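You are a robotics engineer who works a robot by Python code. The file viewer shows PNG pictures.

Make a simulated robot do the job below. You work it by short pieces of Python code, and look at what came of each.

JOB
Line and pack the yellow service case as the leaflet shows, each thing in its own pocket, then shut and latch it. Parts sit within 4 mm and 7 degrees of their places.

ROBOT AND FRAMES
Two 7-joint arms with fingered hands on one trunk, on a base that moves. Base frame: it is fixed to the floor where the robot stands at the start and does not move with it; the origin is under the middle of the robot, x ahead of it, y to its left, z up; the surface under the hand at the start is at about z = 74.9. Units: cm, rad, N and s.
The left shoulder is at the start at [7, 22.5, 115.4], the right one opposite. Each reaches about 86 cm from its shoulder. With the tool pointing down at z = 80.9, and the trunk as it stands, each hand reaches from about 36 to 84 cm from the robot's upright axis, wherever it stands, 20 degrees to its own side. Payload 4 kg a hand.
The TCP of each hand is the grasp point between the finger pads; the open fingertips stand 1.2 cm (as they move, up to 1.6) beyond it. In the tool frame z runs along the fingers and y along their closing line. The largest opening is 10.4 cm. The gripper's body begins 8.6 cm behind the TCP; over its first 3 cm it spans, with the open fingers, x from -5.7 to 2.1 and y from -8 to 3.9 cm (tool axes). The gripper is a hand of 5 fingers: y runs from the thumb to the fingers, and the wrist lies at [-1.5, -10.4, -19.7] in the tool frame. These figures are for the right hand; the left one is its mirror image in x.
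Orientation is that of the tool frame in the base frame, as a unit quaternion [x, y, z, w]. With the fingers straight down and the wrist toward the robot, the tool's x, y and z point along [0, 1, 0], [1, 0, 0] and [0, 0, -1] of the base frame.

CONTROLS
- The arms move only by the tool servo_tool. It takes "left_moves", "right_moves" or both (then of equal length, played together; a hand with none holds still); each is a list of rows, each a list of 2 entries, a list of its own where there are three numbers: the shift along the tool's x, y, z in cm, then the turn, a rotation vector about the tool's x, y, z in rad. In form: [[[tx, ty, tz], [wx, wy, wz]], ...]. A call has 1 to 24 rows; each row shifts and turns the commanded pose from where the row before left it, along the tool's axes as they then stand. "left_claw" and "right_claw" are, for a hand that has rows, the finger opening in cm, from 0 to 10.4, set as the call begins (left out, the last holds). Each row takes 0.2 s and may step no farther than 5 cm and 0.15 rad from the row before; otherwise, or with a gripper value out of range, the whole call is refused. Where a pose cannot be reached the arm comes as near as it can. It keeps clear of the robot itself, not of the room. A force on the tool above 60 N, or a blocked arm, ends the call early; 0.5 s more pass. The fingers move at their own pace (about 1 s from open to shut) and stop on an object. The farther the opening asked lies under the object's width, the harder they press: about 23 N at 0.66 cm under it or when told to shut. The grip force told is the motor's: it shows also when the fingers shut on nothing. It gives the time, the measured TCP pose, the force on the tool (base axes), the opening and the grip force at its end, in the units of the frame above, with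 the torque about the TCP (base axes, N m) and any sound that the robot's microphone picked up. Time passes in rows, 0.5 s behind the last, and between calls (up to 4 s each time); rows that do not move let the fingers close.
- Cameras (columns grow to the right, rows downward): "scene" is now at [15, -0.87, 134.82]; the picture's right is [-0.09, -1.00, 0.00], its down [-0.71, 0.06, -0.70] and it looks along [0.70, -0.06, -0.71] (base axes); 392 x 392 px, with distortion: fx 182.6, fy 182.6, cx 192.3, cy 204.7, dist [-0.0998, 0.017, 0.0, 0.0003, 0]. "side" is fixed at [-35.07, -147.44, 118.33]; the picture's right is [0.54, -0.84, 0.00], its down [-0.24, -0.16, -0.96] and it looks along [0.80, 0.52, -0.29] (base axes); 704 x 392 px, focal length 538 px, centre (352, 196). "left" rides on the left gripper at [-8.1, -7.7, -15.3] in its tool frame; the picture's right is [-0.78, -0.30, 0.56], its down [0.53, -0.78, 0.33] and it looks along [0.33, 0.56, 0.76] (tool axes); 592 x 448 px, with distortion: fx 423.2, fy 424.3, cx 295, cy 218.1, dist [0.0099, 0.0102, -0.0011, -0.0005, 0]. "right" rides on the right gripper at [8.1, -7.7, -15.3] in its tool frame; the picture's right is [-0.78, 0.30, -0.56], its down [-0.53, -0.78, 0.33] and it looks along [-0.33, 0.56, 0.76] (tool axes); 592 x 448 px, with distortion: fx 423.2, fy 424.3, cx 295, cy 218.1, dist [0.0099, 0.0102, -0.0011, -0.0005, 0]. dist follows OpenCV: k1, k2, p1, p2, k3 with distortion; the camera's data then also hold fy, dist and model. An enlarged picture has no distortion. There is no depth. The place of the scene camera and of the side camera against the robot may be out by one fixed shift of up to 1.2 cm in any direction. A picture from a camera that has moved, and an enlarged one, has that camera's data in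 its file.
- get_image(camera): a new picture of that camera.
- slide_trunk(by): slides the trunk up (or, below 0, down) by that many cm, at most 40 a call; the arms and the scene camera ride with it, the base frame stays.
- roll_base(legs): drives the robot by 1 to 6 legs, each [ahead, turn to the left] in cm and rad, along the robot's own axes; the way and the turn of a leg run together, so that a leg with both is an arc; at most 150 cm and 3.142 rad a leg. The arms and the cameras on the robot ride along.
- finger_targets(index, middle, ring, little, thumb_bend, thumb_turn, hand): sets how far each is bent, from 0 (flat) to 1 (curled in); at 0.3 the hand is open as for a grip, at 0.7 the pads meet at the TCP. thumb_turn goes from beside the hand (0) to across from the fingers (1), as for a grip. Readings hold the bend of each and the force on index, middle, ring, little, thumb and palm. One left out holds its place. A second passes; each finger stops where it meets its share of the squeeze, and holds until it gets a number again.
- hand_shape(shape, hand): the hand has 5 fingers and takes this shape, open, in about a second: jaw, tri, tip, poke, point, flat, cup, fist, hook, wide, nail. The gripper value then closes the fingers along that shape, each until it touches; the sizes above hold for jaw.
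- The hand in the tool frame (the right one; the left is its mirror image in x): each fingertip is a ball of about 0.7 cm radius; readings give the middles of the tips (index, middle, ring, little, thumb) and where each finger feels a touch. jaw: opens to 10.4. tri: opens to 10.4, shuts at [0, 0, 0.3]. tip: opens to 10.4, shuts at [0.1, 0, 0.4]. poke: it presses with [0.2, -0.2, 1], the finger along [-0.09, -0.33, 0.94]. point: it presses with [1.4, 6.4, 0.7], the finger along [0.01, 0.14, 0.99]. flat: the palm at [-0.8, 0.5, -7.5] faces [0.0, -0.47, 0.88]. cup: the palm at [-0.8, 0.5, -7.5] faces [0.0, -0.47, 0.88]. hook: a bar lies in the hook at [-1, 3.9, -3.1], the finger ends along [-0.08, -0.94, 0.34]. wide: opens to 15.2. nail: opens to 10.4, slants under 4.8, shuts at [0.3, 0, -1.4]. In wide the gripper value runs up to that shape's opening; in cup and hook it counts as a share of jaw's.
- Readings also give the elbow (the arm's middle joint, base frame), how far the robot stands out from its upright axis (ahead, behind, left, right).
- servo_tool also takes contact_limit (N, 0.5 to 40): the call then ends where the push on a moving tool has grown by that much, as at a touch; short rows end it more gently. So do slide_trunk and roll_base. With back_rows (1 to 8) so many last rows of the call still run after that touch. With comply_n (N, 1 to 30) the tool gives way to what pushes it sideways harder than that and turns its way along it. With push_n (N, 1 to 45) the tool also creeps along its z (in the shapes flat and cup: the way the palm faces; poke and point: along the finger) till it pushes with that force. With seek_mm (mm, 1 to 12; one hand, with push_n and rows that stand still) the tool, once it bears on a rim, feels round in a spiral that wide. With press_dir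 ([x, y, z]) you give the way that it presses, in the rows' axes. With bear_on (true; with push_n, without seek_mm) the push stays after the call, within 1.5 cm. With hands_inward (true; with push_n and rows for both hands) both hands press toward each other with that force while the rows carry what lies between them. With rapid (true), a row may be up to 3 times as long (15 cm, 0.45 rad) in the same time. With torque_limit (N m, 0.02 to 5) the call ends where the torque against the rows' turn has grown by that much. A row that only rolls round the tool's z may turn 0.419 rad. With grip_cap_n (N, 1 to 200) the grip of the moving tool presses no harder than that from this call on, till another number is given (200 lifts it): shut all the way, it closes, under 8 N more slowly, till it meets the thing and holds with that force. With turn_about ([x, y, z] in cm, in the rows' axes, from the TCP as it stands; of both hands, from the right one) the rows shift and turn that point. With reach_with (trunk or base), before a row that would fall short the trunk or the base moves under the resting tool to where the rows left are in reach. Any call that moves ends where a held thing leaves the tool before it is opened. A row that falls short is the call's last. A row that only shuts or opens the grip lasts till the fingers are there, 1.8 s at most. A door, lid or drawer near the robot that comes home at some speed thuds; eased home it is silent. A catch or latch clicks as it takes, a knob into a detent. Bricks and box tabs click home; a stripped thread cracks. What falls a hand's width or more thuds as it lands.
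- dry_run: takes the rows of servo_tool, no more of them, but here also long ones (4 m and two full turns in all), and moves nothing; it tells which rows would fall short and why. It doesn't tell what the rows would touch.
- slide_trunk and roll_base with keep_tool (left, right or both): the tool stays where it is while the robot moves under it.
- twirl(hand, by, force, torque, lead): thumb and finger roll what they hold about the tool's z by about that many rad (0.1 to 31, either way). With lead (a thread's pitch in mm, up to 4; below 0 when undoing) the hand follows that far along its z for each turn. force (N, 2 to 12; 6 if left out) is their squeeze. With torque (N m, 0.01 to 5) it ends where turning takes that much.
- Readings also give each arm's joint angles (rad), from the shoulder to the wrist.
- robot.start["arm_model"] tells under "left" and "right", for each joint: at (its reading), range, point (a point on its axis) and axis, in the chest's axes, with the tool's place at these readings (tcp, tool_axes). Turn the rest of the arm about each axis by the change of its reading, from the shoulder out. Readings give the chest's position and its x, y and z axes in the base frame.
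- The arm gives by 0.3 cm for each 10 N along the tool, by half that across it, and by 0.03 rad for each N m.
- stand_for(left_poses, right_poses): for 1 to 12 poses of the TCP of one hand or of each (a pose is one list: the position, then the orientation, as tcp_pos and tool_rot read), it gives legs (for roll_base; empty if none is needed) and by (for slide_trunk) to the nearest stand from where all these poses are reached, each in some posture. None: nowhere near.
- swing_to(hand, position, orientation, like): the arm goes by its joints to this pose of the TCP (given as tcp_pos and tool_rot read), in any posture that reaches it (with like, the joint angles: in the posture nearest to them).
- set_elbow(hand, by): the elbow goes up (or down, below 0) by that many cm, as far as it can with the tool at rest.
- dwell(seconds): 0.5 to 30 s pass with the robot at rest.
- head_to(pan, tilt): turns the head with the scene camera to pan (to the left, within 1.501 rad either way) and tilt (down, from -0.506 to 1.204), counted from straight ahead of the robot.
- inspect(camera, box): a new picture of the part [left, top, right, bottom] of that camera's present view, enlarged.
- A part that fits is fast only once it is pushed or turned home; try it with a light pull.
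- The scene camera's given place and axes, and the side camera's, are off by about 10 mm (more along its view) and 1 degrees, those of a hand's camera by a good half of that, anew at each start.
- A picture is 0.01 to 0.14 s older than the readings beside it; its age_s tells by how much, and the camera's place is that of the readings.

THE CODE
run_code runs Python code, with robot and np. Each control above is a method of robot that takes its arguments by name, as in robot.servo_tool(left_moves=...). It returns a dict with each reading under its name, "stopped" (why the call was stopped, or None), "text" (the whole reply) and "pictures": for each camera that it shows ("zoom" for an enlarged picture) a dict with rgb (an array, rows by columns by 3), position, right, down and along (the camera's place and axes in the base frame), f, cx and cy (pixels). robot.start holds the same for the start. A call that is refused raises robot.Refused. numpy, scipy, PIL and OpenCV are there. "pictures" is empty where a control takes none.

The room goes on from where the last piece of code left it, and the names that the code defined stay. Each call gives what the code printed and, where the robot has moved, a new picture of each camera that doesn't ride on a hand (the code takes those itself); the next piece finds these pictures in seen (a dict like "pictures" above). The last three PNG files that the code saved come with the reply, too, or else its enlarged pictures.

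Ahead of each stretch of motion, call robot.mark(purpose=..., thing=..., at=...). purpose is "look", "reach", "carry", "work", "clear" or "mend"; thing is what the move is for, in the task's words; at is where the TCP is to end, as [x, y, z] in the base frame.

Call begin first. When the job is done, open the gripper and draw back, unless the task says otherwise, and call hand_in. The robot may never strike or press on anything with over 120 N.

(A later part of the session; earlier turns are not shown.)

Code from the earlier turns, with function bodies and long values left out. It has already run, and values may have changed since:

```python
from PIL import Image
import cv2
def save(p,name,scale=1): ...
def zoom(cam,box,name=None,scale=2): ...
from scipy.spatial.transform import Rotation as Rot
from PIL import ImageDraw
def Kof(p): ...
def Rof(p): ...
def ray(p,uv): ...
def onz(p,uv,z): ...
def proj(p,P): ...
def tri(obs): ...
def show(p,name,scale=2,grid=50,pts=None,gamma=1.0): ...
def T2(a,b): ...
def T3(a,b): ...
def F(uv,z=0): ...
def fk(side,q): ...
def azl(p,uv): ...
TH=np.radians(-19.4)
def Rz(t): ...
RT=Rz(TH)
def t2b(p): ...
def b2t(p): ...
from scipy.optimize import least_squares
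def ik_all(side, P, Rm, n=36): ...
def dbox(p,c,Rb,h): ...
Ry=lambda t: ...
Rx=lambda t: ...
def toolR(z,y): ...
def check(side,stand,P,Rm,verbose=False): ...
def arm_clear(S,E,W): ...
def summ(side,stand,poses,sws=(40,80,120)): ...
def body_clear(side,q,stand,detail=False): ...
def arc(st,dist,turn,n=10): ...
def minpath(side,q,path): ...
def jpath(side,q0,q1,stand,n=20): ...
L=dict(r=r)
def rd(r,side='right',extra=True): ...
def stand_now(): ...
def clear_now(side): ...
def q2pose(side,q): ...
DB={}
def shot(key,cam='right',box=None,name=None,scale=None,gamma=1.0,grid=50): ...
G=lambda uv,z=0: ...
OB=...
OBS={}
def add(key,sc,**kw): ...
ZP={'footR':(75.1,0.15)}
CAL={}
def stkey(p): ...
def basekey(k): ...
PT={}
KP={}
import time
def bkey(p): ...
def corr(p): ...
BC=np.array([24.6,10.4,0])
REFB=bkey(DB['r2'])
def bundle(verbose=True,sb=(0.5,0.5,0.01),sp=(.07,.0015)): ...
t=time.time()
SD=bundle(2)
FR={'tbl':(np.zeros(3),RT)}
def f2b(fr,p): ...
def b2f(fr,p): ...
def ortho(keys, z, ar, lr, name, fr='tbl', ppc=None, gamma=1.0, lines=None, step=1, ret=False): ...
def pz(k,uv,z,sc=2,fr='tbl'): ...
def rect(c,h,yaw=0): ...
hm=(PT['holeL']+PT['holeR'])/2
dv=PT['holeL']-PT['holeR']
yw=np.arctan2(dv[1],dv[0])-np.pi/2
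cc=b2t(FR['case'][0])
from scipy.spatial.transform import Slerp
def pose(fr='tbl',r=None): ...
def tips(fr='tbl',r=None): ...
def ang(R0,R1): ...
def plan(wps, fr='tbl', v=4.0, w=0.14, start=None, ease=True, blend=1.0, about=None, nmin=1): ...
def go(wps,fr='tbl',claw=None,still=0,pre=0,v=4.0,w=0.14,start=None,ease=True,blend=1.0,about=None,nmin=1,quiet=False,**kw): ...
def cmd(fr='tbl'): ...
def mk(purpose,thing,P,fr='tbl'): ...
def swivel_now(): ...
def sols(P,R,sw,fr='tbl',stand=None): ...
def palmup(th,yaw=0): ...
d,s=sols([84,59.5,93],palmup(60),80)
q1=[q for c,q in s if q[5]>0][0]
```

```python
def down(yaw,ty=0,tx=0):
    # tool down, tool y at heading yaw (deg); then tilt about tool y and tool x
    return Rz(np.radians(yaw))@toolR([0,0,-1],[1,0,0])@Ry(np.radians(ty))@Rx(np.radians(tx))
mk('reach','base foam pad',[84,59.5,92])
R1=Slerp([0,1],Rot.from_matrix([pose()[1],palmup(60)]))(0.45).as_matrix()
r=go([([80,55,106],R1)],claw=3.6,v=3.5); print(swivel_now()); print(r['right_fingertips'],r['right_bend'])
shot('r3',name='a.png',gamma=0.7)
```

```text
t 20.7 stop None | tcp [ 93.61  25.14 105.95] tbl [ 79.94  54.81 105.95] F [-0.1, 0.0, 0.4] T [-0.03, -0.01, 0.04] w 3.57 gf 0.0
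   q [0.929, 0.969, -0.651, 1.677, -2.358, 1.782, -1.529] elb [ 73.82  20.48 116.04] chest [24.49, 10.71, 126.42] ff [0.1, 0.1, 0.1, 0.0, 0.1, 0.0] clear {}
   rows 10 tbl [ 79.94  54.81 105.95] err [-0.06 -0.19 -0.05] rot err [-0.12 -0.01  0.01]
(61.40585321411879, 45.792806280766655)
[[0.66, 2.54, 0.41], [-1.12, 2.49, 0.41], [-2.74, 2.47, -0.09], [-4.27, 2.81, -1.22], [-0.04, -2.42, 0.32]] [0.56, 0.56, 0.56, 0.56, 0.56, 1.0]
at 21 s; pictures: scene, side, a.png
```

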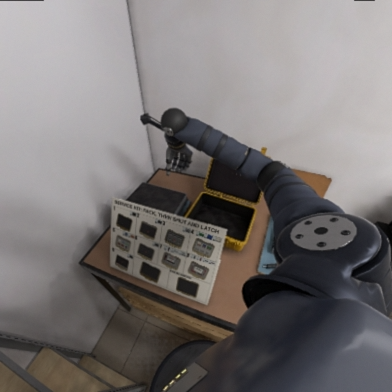

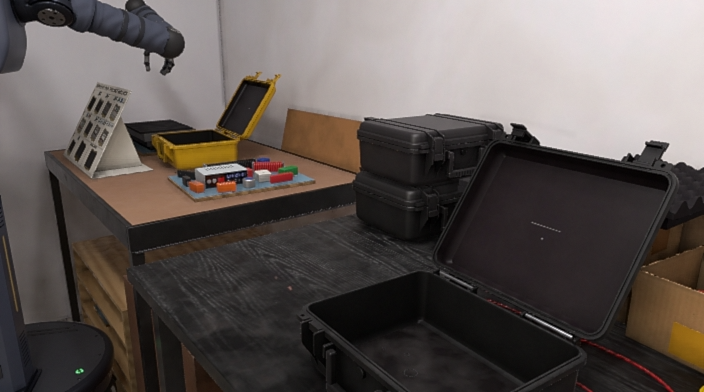

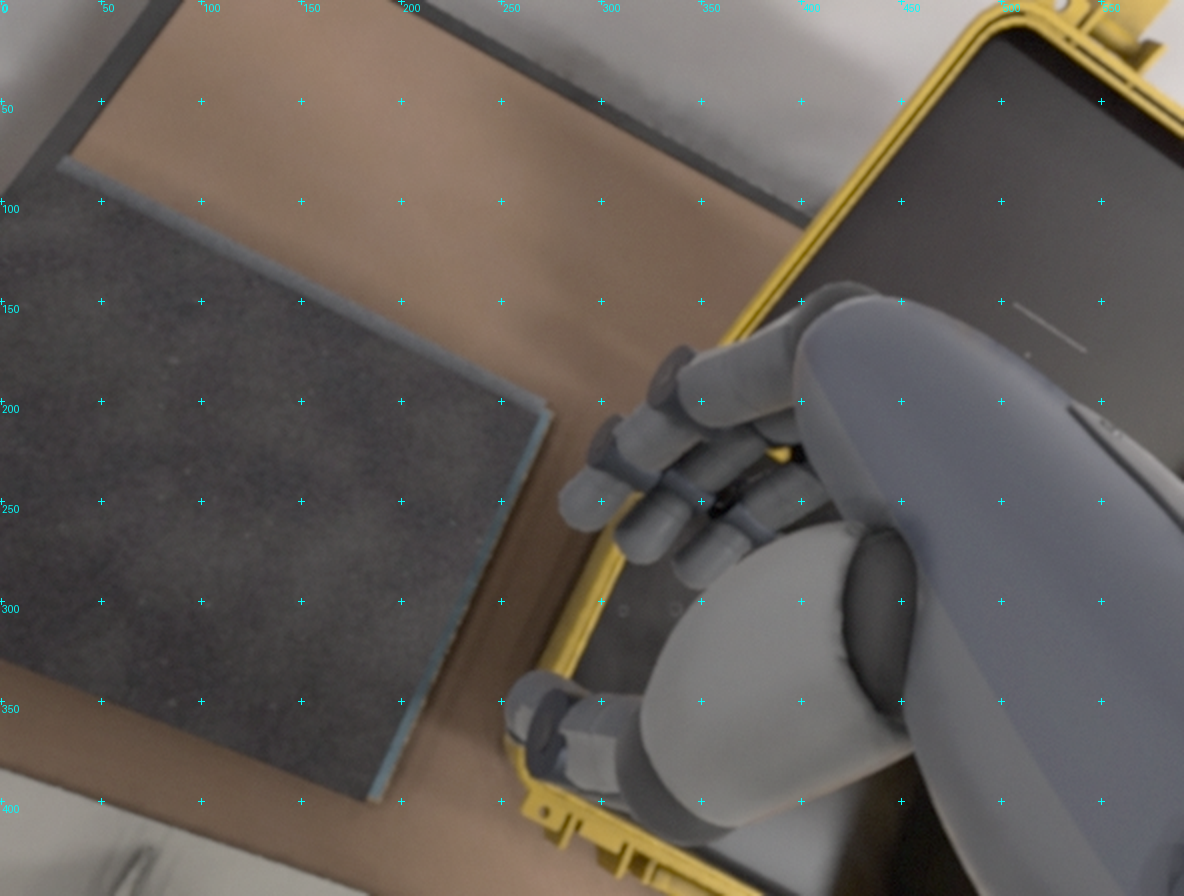

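```python
shot('r3a',box=[160,160,380,325],name='a.png',gamma=0.7)
shot('r3b',box=[160,290,370,447],name='b.png',gamma=0.7)
shot('d3','side',[100,5,215,80],name='c.png',gamma=0.6)
shot('r3c',box=[0,30,200,180]);shot('r3d',box=[400,0,591,200]);shot('s5h','scene',[140,110,205,175])
```

```text
at 21 s; pictures: a.png, b.png, c.png
```

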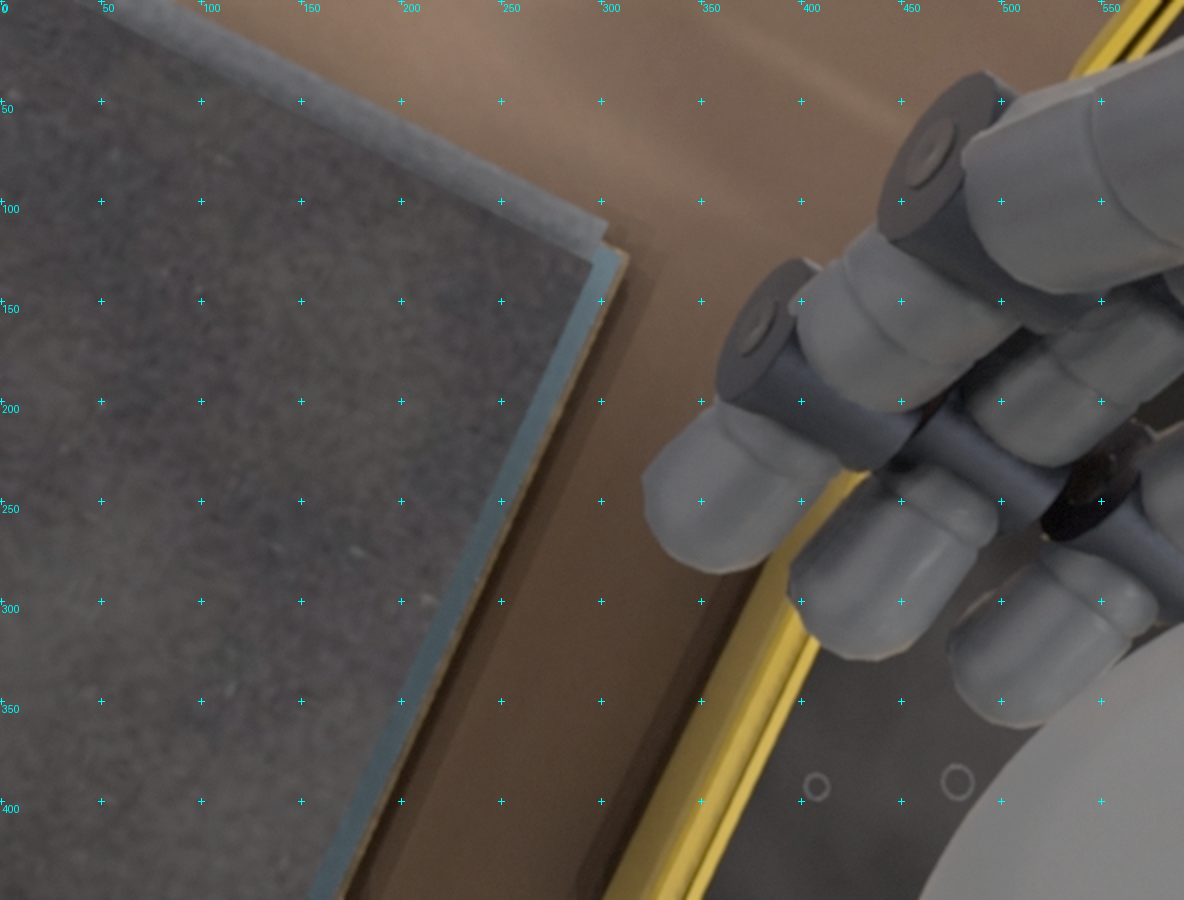

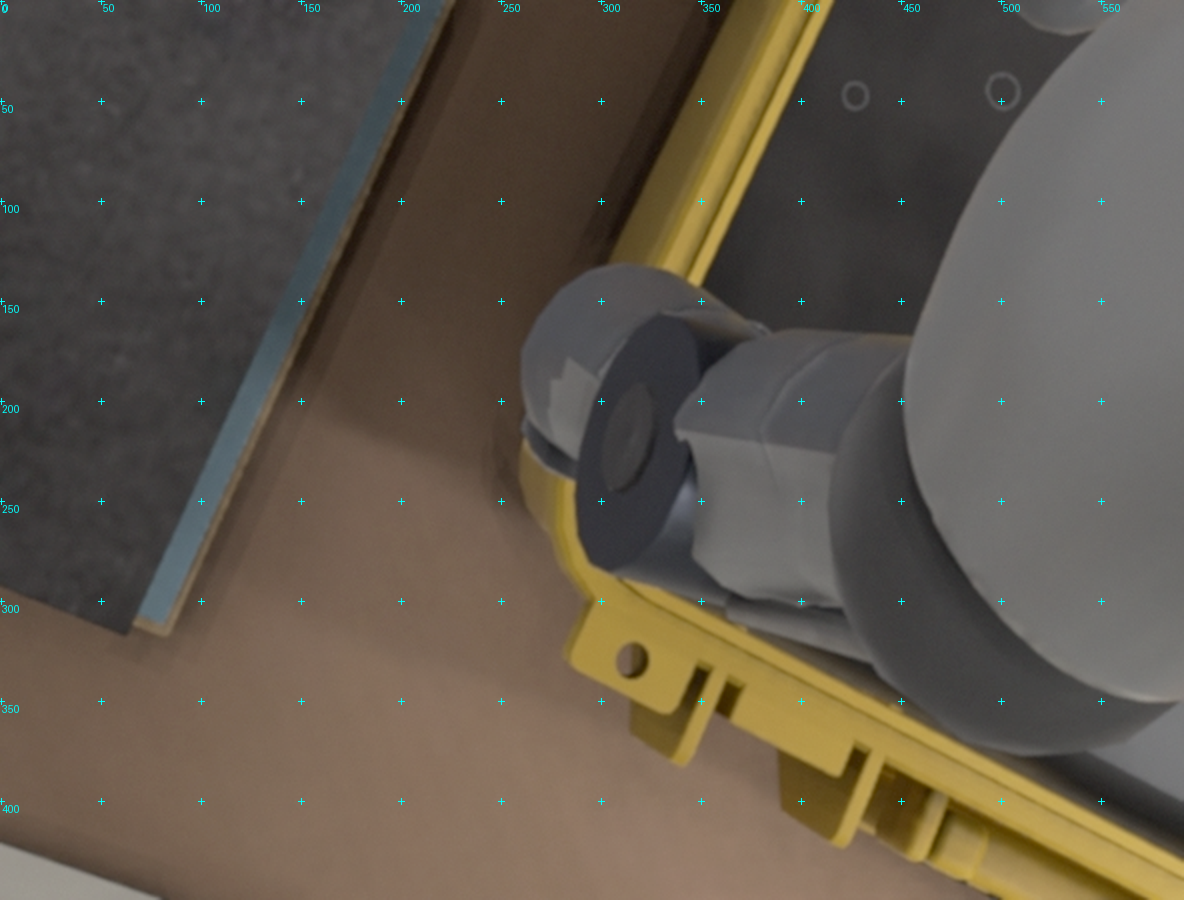

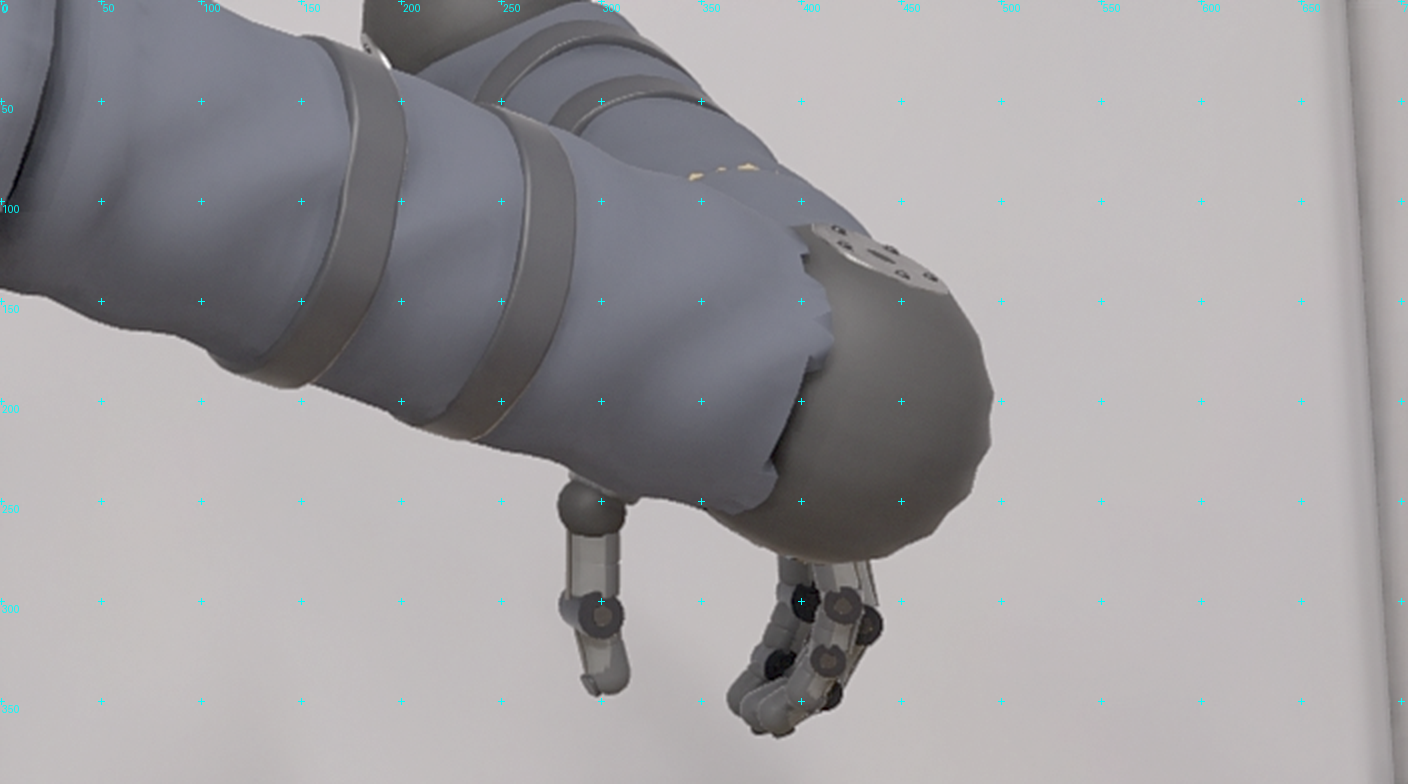

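```python
add('r3a',2,sh2BR=(608,221),sh1BR=(592,262),boardBR=(622,256,2),c2=(817,787),c3=(957,782))
add('r3b',2,holeL=(632,660),sh1FR=(127,635),boardFR=(166,622,2),c2=(855,96),c3=(1002,91))
SD=bundle()
def toolpt(k,uv,x,sc=2):
    p=DB[k];o,v=ray(corr(p),(uv[0]/sc-.5,uv[1]/sc-.5));R=Rot.from_quat(p['rot']).as_matrix();o=R.T@(o-p['tcp']);v=R.T@v;return o+v*(x-o[0])/v[0]
print('PIP',toolpt('r3a',(932,152),1.55),'DIP',toolpt('r3a',(758,325),1.45),'tip',toolpt('r3a',(717,497),0.63),'mid',toolpt('r3a',(863,585),-1.1),'ring',toolpt('r3a',(1022,655),-2.75))
print('thumb IP',toolpt('r3b',(628,438),0.95),'tip',toolpt('r3b',(623,362),0))
print('open: PIP',toolpt('r2a',(825,752),1.55),'DIP',toolpt('r2a',(690,805),1.45),'thIP',toolpt('r1d',(412,753),0.95))
T=f2b('tbl',tips())
show(DB['r3a'],'a.png',2,pts=proj(corr(DB['r3a']),T),gamma=0.7)
show(DB['d3'],'b.png',2,pts=proj(corr(DB['d3']),T),gamma=0.7)
show(DB['s5h'],'c.png',2.5,pts=proj(corr(DB['s5h']),T),gamma=0.7)
for n in ('sh1FR','sh1BR','sh1BL','sh2BR','boardFR','boardBR','holeL','holeR','c2'): print(n,b2t(PT[n]),SD[n])
```

```text
cost 68.43124372998953 obs 356 nfev 12
scene [-0.75  0.61 -0.4 ] [ 0.62 -0.36 -0.16] sd [0.27 0.37 0.38] [0.13 0.14 0.16]
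side [-0.6   0.35  1.61] [ 0.39 -0.46 -0.38] sd [0.46 0.51 0.54] [0.13 0.16 0.16]
right [ 0.07 -0.13 -0.32] [0.02 0.13 0.42] sd [0.16 0.14 0.18] [0.14 0.14 0.15]
shift [-0.49  0.34 -0.46] [('b0', array([ 0.06,  0.02, -0.08])), ('b15_4_0.5', array([-0.  , -0.06, -0.12])), ('b25_10_0.8', array([-0.,  0.,  0.]))]
[('zm', 'psuFR', array([-0.33,  3.21]))]
PIP [ 1.55  4.14 -2.97] DIP [ 1.45  3.37 -0.74] tip [0.63 2.52 0.6 ] mid [-1.1   2.6   0.63] ring [-2.75  2.67  0.25]
thumb IP [ 0.95 -3.5  -1.6 ] tip [ 0.   -2.33  0.67]
open: PIP [ 1.55  4.19 -3.39] DIP [ 1.45  4.84 -1.34] thIP [ 0.95 -5.47 -1.84]
sh1FR [72.57 55.12 83.58] [0.12 0.12 0.11]
sh1BR [92.23 54.86 83.65] [0.14 0.14 0.11]
sh1BL [92.68 80.52 83.65] [0.21 0.21 0.14]
sh2BR [93.46 54.78 82.85] [0.14 0.14 0.11]
boardFR [72.26 53.7  75.8 ] [0.13 0.13 0.11]
boardBR [95.8  53.33 75.81] [0.16 0.15 0.13]
holeL [74.85 47.34 83.31] [0.12 0.12 0.1 ]
holeR [72.69 23.77 83.3 ] [0.14 0.13 0.11]
c2 [86.52 44.48 75.27] [0.13 0.13 0.11]
at 21 s; pictures: a.png, b.png, c.png
```

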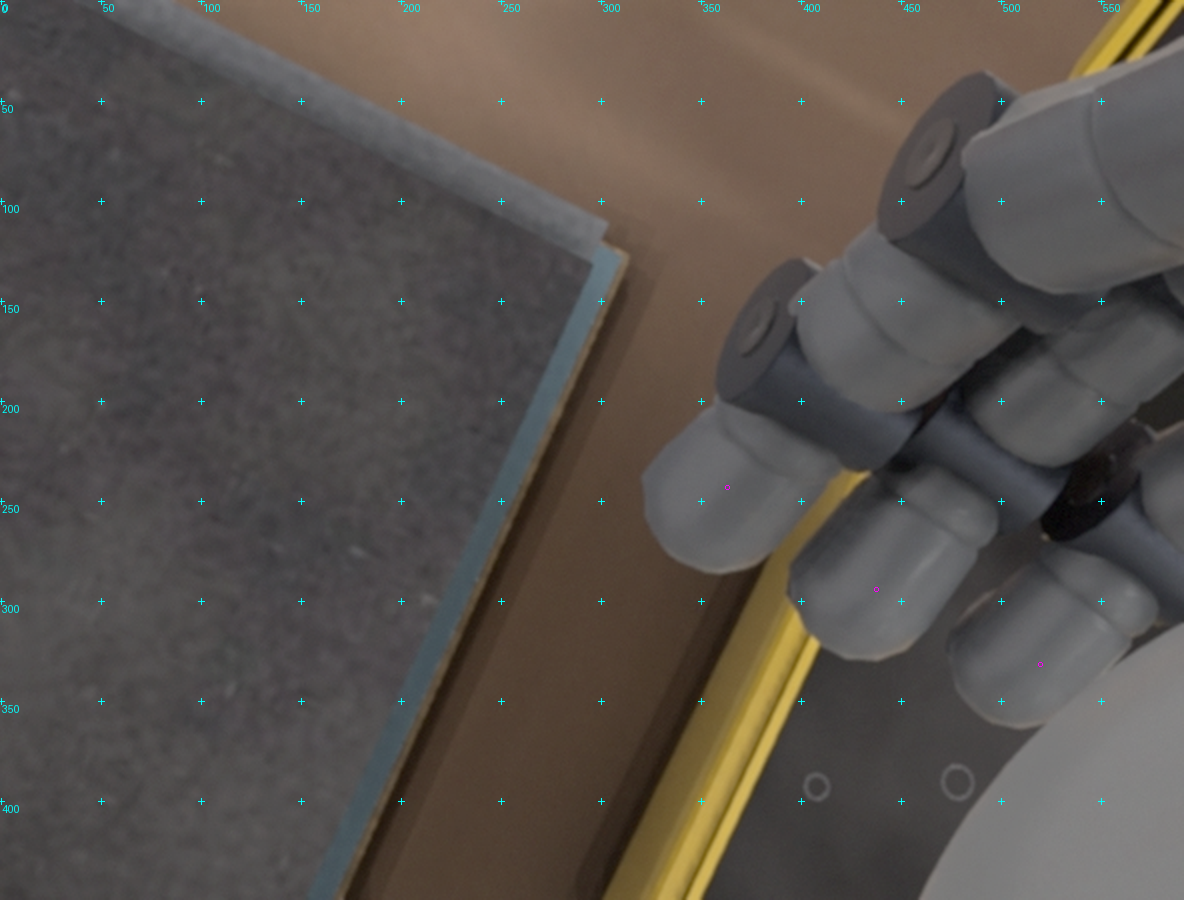

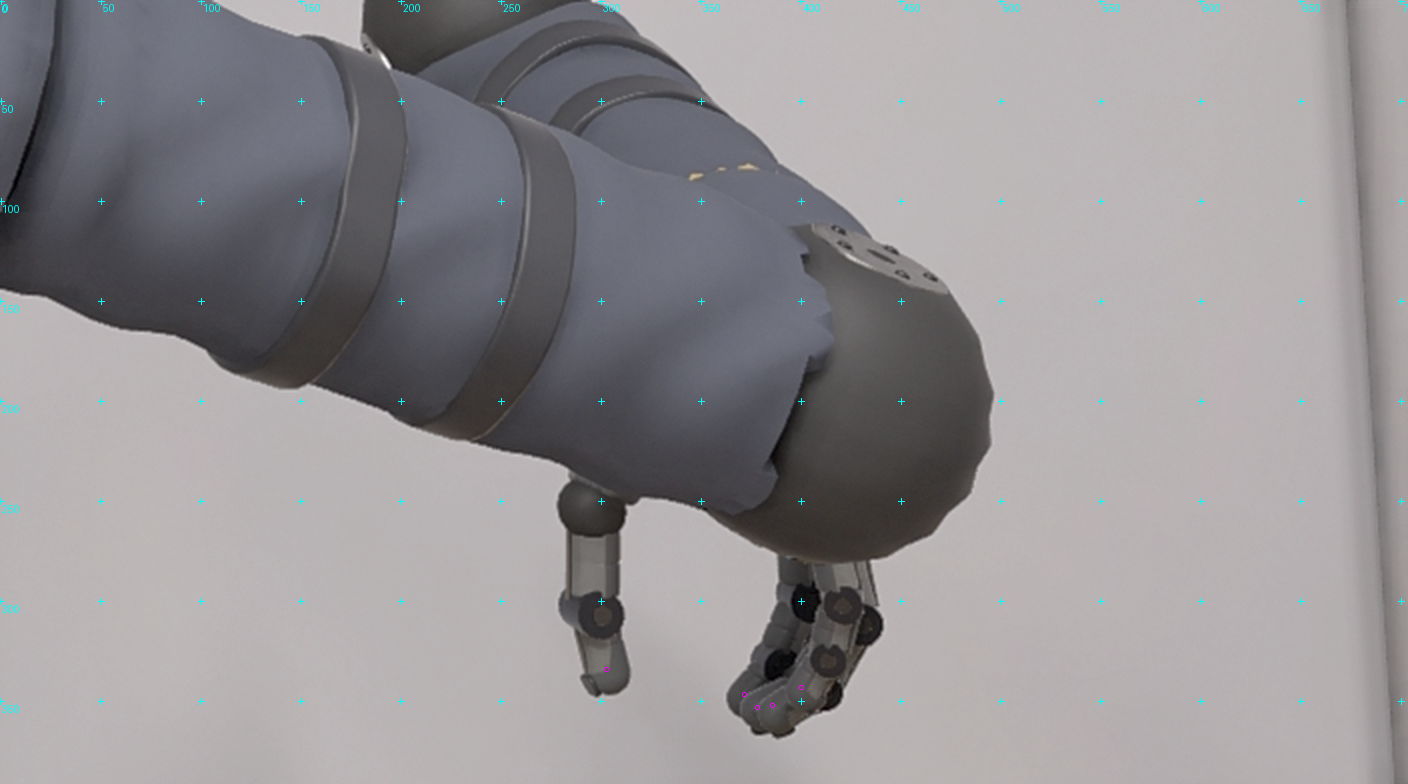

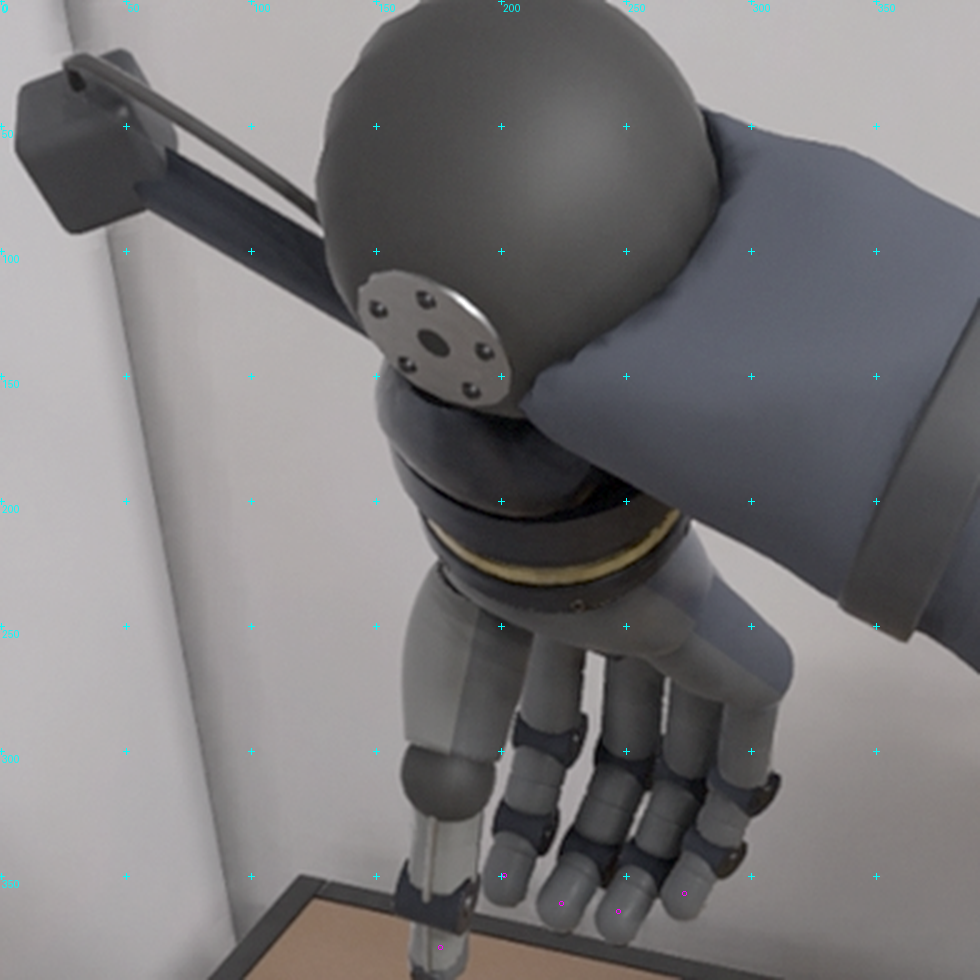

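```python
hm=(PT['holeL']+PT['holeR'])/2; dv=PT['holeL']-PT['holeR']; yw=np.arctan2(dv[1],dv[0])-np.pi/2
FR['case']=(np.r_[hm[:2],0]+Rz(yw)@[11.6,-0.05,0],Rz(yw)); print(b2t(FR['case'][0]),np.degrees(yw-TH))
def fingers(w):
    # capsule chains (x,y,z,r) of the right hand in jaw at opening w (rough model)
    ty=w/2+0.7; s=(w-3.6)/6.8
    ix=[(0.63,ty,0.4,.7),(0.63,3.37+1.47*s,-0.9-0.5*s,.8),(0.7,4.14+0.05*s,-3.1-0.35*s,.87),(0.9,2.2,-7,1.1)]
    mi=[(-1.1,ty,0.4,.7),(-1.1,3.6+1.4*s,-1.0-0.5*s,.8),(-1.1,4.7+0.05*s,-3.5-0.35*s,.87),(-1.1,2.5,-7.6,1.2)]
    ri=[(-2.75,ty,-0.05,.7),(-2.75,3.5+1.4*s,-1.4-0.5*s,.8),(-2.8,4.4,-3.8-0.35*s,.85),(-3,2.3,-7.7,1.1)]
    li=[(-4.27,ty+0.3-0.5*s,-1.22-0.6*s,.65),(-4.3,3.5+1.2*s,-2.4-0.6*s,.7),(-4.4,3.9,-4.2-0.4*s,.75),(-4.7,2,-7.7,1.1)]
    th=[(0,-ty+0.08,0.33,.8),(0,-3.5-1.97*s,-1.7,.95),(0,-4.3-0.8*s,-5.6,1.2)]
    out={}
    for n,c in dict(index=ix,middle=mi,ring=ri,little=li,thumb=th).items():
        c=np.array(c); out[n]=np.vstack([np.linspace(c[i],c[i+1],6) for i in range(len(c)-1)])
    return out
def fclear(P,R,w,boxes):
    res={}
    for n,(c,Rb,h) in boxes.items():
        ds={k:(dbox(P+f[:,:3]@R.T,c,Rb,h)-f[:,3]).min() for k,f in fingers(w).items()}
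        k=min(ds,key=ds.get); res[n]=(round(ds[k],2),k[:2])
    return res
cc=b2t(FR['case'][0]);Rc=RT.T@FR['case'][1]
rimL=(cc+Rc@[0,13.8,79.2],Rc,np.array([11,0.42,4.3]))
I3=np.eye(3)
def handpose(tip,th,w,roll=-8):
    R=palmup(th)@Ry(np.radians(roll)); return np.array(tip)-R@[-0.5,w/2+0.7,0.4],R
for roll in (8,-8):
    P,R=handpose([82.4,52,83],55,4.4,roll); print(roll,[P+R@f[0,:3] for f in fingers(4.4).values()])
for th,w in ((55,4.6),(60,5.2)):
  for e in (52.9,):
    bx={'rim':rimL,'s1':(np.array([82.4,e+12.85,83.27]),I3,np.array([9.85,12.85,.38])),'s2':(np.array([83.6,54.95+12.85,79.3]),I3,np.array([9.85,12.85,3.55]))}
    for tip in [(51.9,84.6),(51.9,83.6),(51.95,82.8),(52.3,82.1),(53,81.7),(53.6,81.4),(54.1,81.2),(54.1,81.6)]:
        P,R=handpose([82.4,*tip],th,w,8); print(th,w,e,tip,fclear(P,R,w,bx))
```

```text
[85.32 34.44  0.  ] -5.236544601666642
8 [array([83.52, 51.91, 83.13]), array([81.81, 52.05, 82.93]), array([80.11, 51.92, 83.11]), array([78.43, 51.14, 83.8 ]), array([82.89, 56.61, 86.39])]
-8 [array([83.52, 52.09, 82.87]), array([81.81, 51.95, 83.07]), array([80.23, 51.56, 83.62]), array([78.9 , 50.54, 84.66]), array([82.9 , 56.69, 86.28])]
55 4.6 52.9 (51.9, 84.6) {'rim': (1.44, 'mi'), 's1': (0.6, 'mi'), 's2': (2.74, 'mi')}
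55 4.6 52.9 (51.9, 83.6) {'rim': (0.61, 'mi'), 's1': (0.25, 'mi'), 's2': (2.38, 'mi')}
55 4.6 52.9 (51.95, 82.8) {'rim': (-0.03, 'mi'), 's1': (0.22, 'mi'), 's2': (2.25, 'mi')}
55 4.6 52.9 (52.3, 82.1) {'rim': (-0.39, 'mi'), 's1': (0.26, 'in'), 's2': (1.9, 'mi')}
55 4.6 52.9 (53, 81.7) {'rim': (-0.4, 'mi'), 's1': (0.16, 'in'), 's2': (1.2, 'mi')}
55 4.6 52.9 (53.6, 81.4) {'rim': (0.04, 'mi'), 's1': (-0.02, 'li'), 's2': (0.6, 'mi')}
55 4.6 52.9 (54.1, 81.2) {'rim': (0.54, 'mi'), 's1': (-0.15, 'li'), 's2': (0.1, 'mi')}
55 4.6 52.9 (54.1, 81.6) {'rim': (0.56, 'mi'), 's1': (-0.47, 'li'), 's2': (0.1, 'mi')}
60 5.2 52.9 (51.9, 84.6) {'rim': (1.76, 'mi'), 's1': (0.6, 'mi'), 's2': (2.74, 'mi')}
60 5.2 52.9 (51.9, 83.6) {'rim': (0.99, 'mi'), 's1': (0.26, 'mi'), 's2': (2.38, 'mi')}
60 5.2 52.9 (51.95, 82.8) {'rim': (0.42, 'mi'), 's1': (0.22, 'mi'), 's2': (2.26, 'mi')}
60 5.2 52.9 (52.3, 82.1) {'rim': (0.14, 'mi'), 's1': (0.24, 'in'), 's2': (1.83, 'th')}
60 5.2 52.9 (53, 81.7) {'rim': (0.25, 'mi'), 's1': (0.0, 'in'), 's2': (1.21, 'mi')}
60 5.2 52.9 (53.6, 81.4) {'rim': (0.58, 'mi'), 's1': (-0.24, 'in'), 's2': (0.61, 'mi')}
60 5.2 52.9 (54.1, 81.2) {'rim': (1.01, 'mi'), 's1': (-0.5, 'in'), 's2': (0.11, 'mi')}
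60 5.2 52.9 (54.1, 81.6) {'rim': (1.12, 'mi'), 's1': (-0.69, 'li'), 's2': (0.11, 'mi')}
at 21 s; pictures: none, as the robot has not moved
```

```python
W1=5.2
Pa,Ra=handpose([82.8,58.6,85.4],62,W1,8)
mk('reach','base foam pad',Pa-[0,0,1])
r=go([(Pa+[0,0,4],Ra),(Pa,Ra)],claw=W1,v=[3.5,2.5]); print(swivel_now()); print(tips(),r['right_fingertips'])
shot('r4',name='a.png',gamma=0.7)
shot('s6','scene',[135,150,215,230],name='b.png',gamma=0.6)
```

```text
t 24.1 stop None | tcp [98.79 30.39 87.37] tbl [83.09 61.48 87.37] F [0.3, -0.4, -0.2] T [0.0, 0.01, 0.02] w 5.11 gf 0.1
   q [1.023, 0.532, -0.836, 0.768, -2.353, 1.625, -0.255] elb [ 67.46  33.08 112.37] chest [24.49, 10.74, 126.47] ff [0.0, 0.0, 0.0, 0.1, 0.0, 0.0] clear {'leaf': (6.2, 11.1), 'table': (31.0, 8.2)}
   rows 14 tbl [83.09 61.48 87.37] err [-0.15  0.18  0.01] rot err [-0.01 -0.15 -0.19]
(57.64887583242198, 60.84392276042125)
[[83.78 58.69 85.54]
 [82.1  58.86 85.29]
 [80.44 58.81 85.5 ]
 [78.7  58.13 86.17]
 [83.12 64.63 88.73]] [[0.65, 3.32, 0.41], [-1.06, 3.29, 0.46], [-2.67, 3.24, 0.02], [-4.26, 3.53, -1.13], [-0.01, -3.42, 0.28]]
at 24 s; pictures: scene, side, a.png, b.png
```

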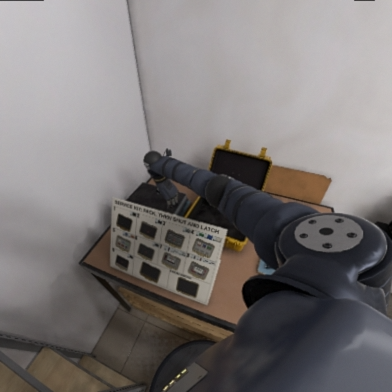

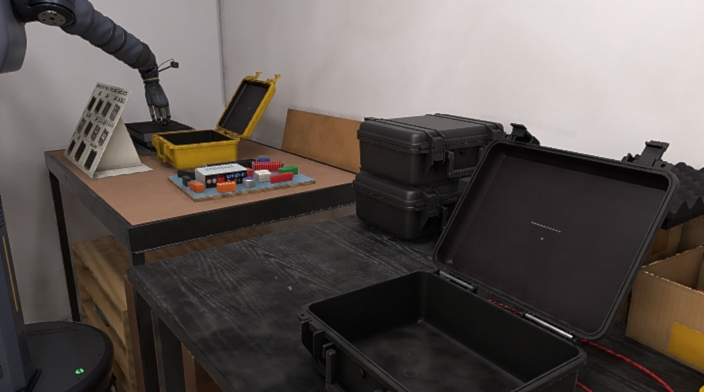

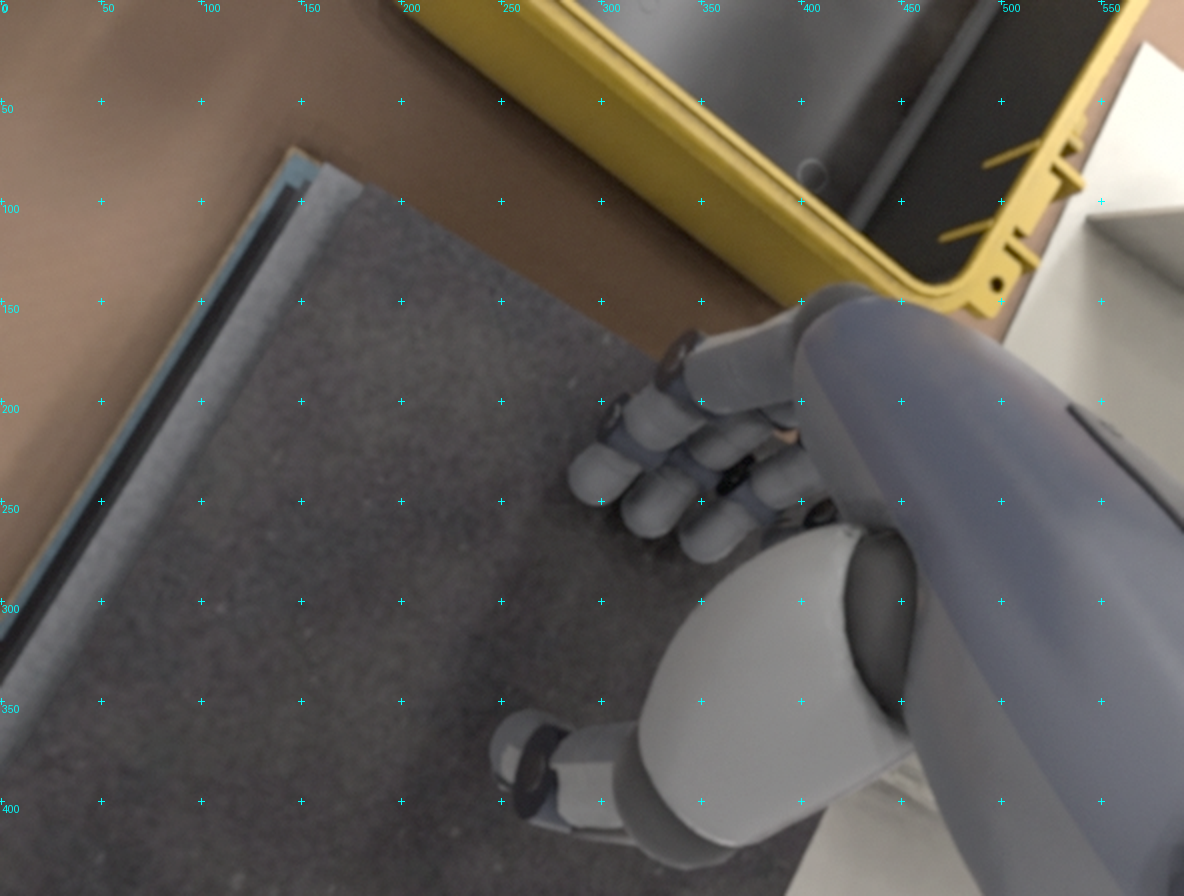

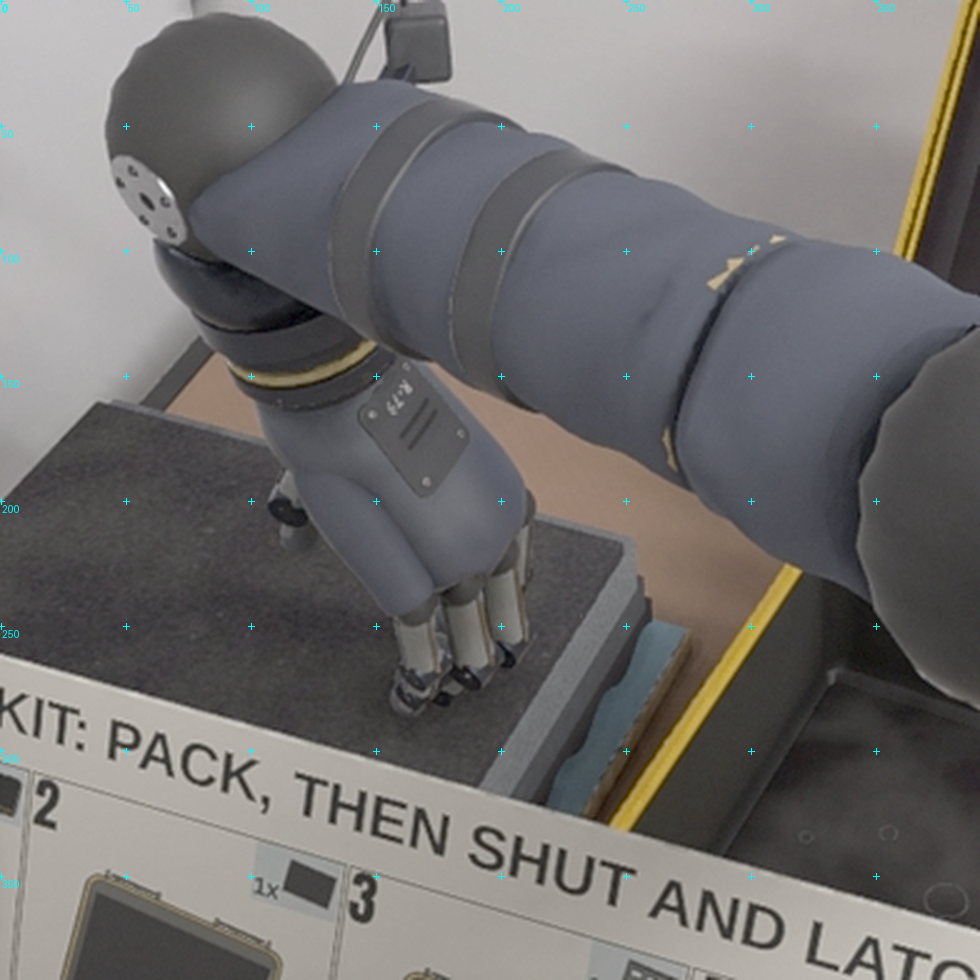

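```python
shot('r4a',box=[100,30,260,150],name='a.png',gamma=0.7)
shot('r4b',box=[380,10,591,170],name='b.png',gamma=0.7)
P,R=pose()
mk('work','base foam pad: slide it to overhang',P+[0,-2,-1])
r=go([(P+[0,0,-1.6],Ra)],v=0.25,ease=False,contact_limit=2.0); print(tips()); print(r['text'][:300])
```

```text
t 25.8 stop stopped in row 6 (right hand): the force on the tool changed by as much as was asked; the commanded pose now lies on the row's line, as far along as the tool got | tcp [98.84 30.41 86.47] tbl [83.13 61.51 86.47] F [0.0, -0.2, 0.8] T [-0.02, 0.04, 0.01] w 5.16 gf 0.1
   q [1.021, 0.52, -0.843, 0.737, -2.353, 1.6, -0.264] elb [ 67.1   33.57 112.44] chest [24.48, 10.73, 126.47] ff [0.0, 0.7, 0.1, 0.1, 0.0, 0.0] clear {'leaf': (5.9, 11.1), 'table': (30.1, 7.3)}
   right_touch [None, [-1.45, 3.52, 0.99], None, None, None]
   rows 7 tbl [83.13 61.51 86.47] err [0.04 0.04 0.7 ] rot err [-0.01 -0.15 -0.19]
[[83.82 58.73 84.64]
 [82.15 58.96 84.5 ]
 [80.48 58.85 84.6 ]
 [78.74 58.16 85.27]
 [83.16 64.66 87.83]]
time_s: 25.8
left_tcp_pos: [5.76, 20.48, 55.83]
left_tool_rot: [0.272, 0.845, -0.439, -0.141]
left_contact_force: [-0.1, 0.3, 0.2]
left_ft_torque: [-0.03, -0.01, 0.01]
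left_gripper_width: 10.38
left_finger_force: 0.0
left_shape: jaw
left_bend: [0.3, 0.3, 0.3, 0.3, 0.3, 0.97]
left_finger forces: [0.1
at 26 s; pictures: scene, side, a.png, b.png
```

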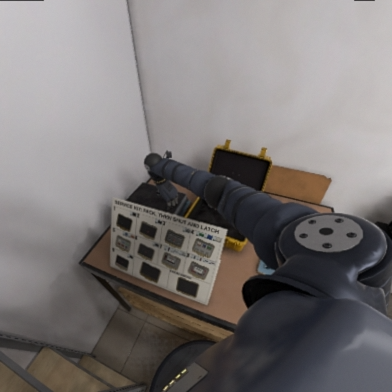

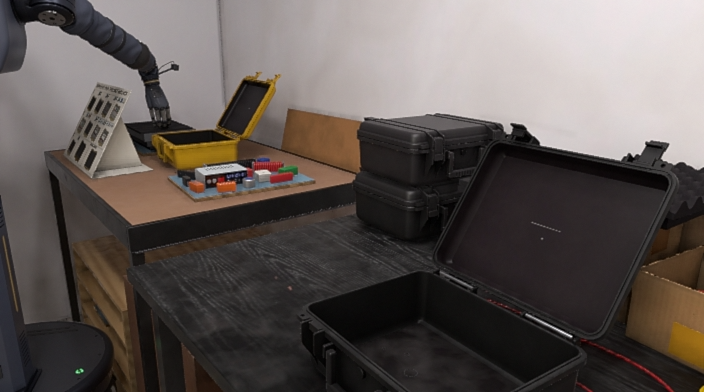

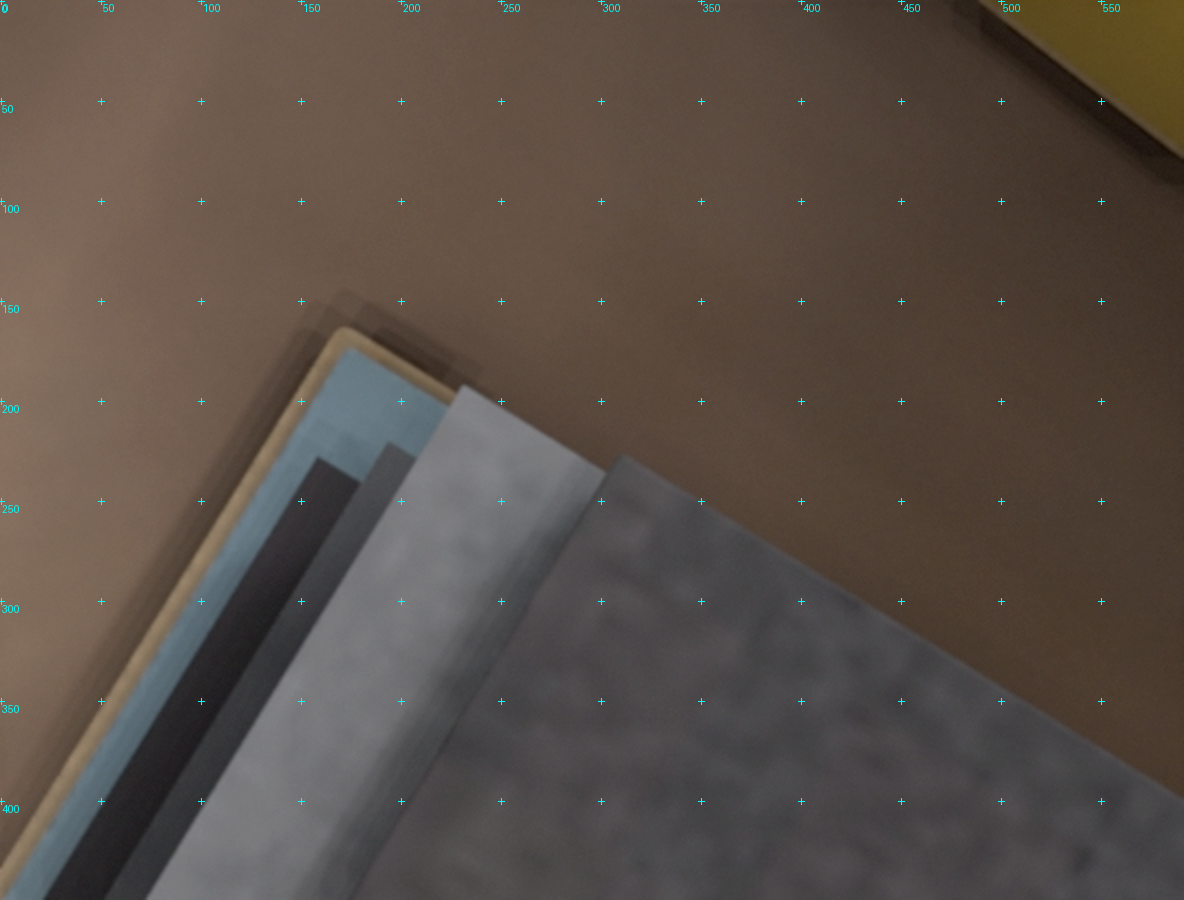

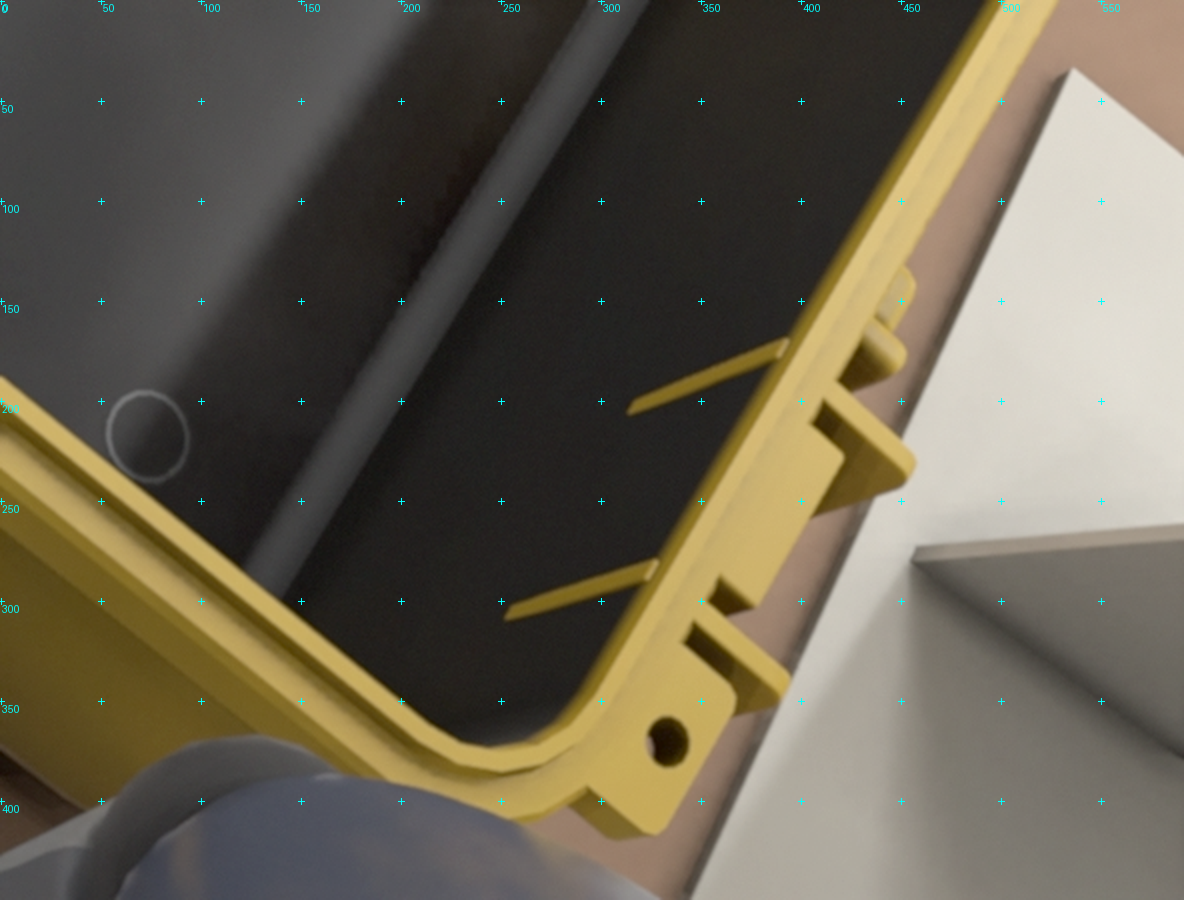

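```python
add('r4a',2,boardBR=(349,347,3),sh2BR=(463,384),sh1BR=(622,454),sh3BR=(388,442),sh4BR=(318,457))
add('r4b',2,c1=(148,436),holeL=(667,742),footR=(1073,68,2))
add('r1a',2,sh3BR=(829,209,2),sh4BR=(816,250,2))
SD=bundle()
P,R=pose()
r=go([(P+[0,-1.9,0],R)],v=0.35,ease=False,pre=3,push_n=3,press_dir=(R.T@[0,0,-1]).tolist()); print(tips())
shot('r5',name='a.png',gamma=0.7)
ortho('r5',83.65,(68,98),(45,70),'b.png',gamma=0.6)
```

```text
cost 93.01431900063754 obs 376 nfev 15
scene [-0.68  0.67 -0.37] [ 0.63 -0.42 -0.13] sd [0.25 0.36 0.37] [0.1  0.13 0.15]
side [-0.58  0.57  1.9 ] [ 0.45 -0.52 -0.34] sd [0.43 0.49 0.5 ] [0.1  0.15 0.13]
right [-0.   -0.12 -0.1 ] [0.05 0.06 0.44] sd [0.09 0.09 0.14] [0.12 0.09 0.14]
shift [-0.36  0.39 -0.63] [('b0', array([ 0.08,  0.04, -0.05])), ('b15_4_0.5', array([ 0.02, -0.08, -0.09])), ('b25_10_0.8', array([-0.,  0.,  0.]))]
[('zm', 'psuFR', array([-0.29,  3.2 ])), ('r1a', 'c1', array([-5.39, -1.55]))]
t 28.1 stop None | tcp [98.25 28.51 86.5 ] tbl [83.2  59.53 86.5 ] F [-0.6, 1.0, 5.1] T [-0.08, 0.11, -0.01] w 5.15 gf 0.0
   q [0.963, 0.592, -0.831, 0.867, -2.33, 1.628, -0.227] elb [ 68.12  30.4  111.36] chest [24.42, 10.79, 126.53] ff [0.0, 4.2, 0.2, 0.1, 0.0, 0.1] clear {'leaf': (5.6, 11.1), 'table': (30.0, 7.2)}
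   right_touch [None, [-1.41, 3.55, 0.99], None, None, None]
   rows 9 tbl [83.2  59.53 86.5 ] err [ 0.07 -0.09  0.03] rot err [ 0. -0.  0.]
[[83.9  56.74 84.67]
 [82.15 56.82 84.57]
 [80.56 56.86 84.63]
 [78.82 56.18 85.3 ]
 [83.24 62.68 87.86]]
at 28 s; pictures: scene, side, a.png, b.png
```

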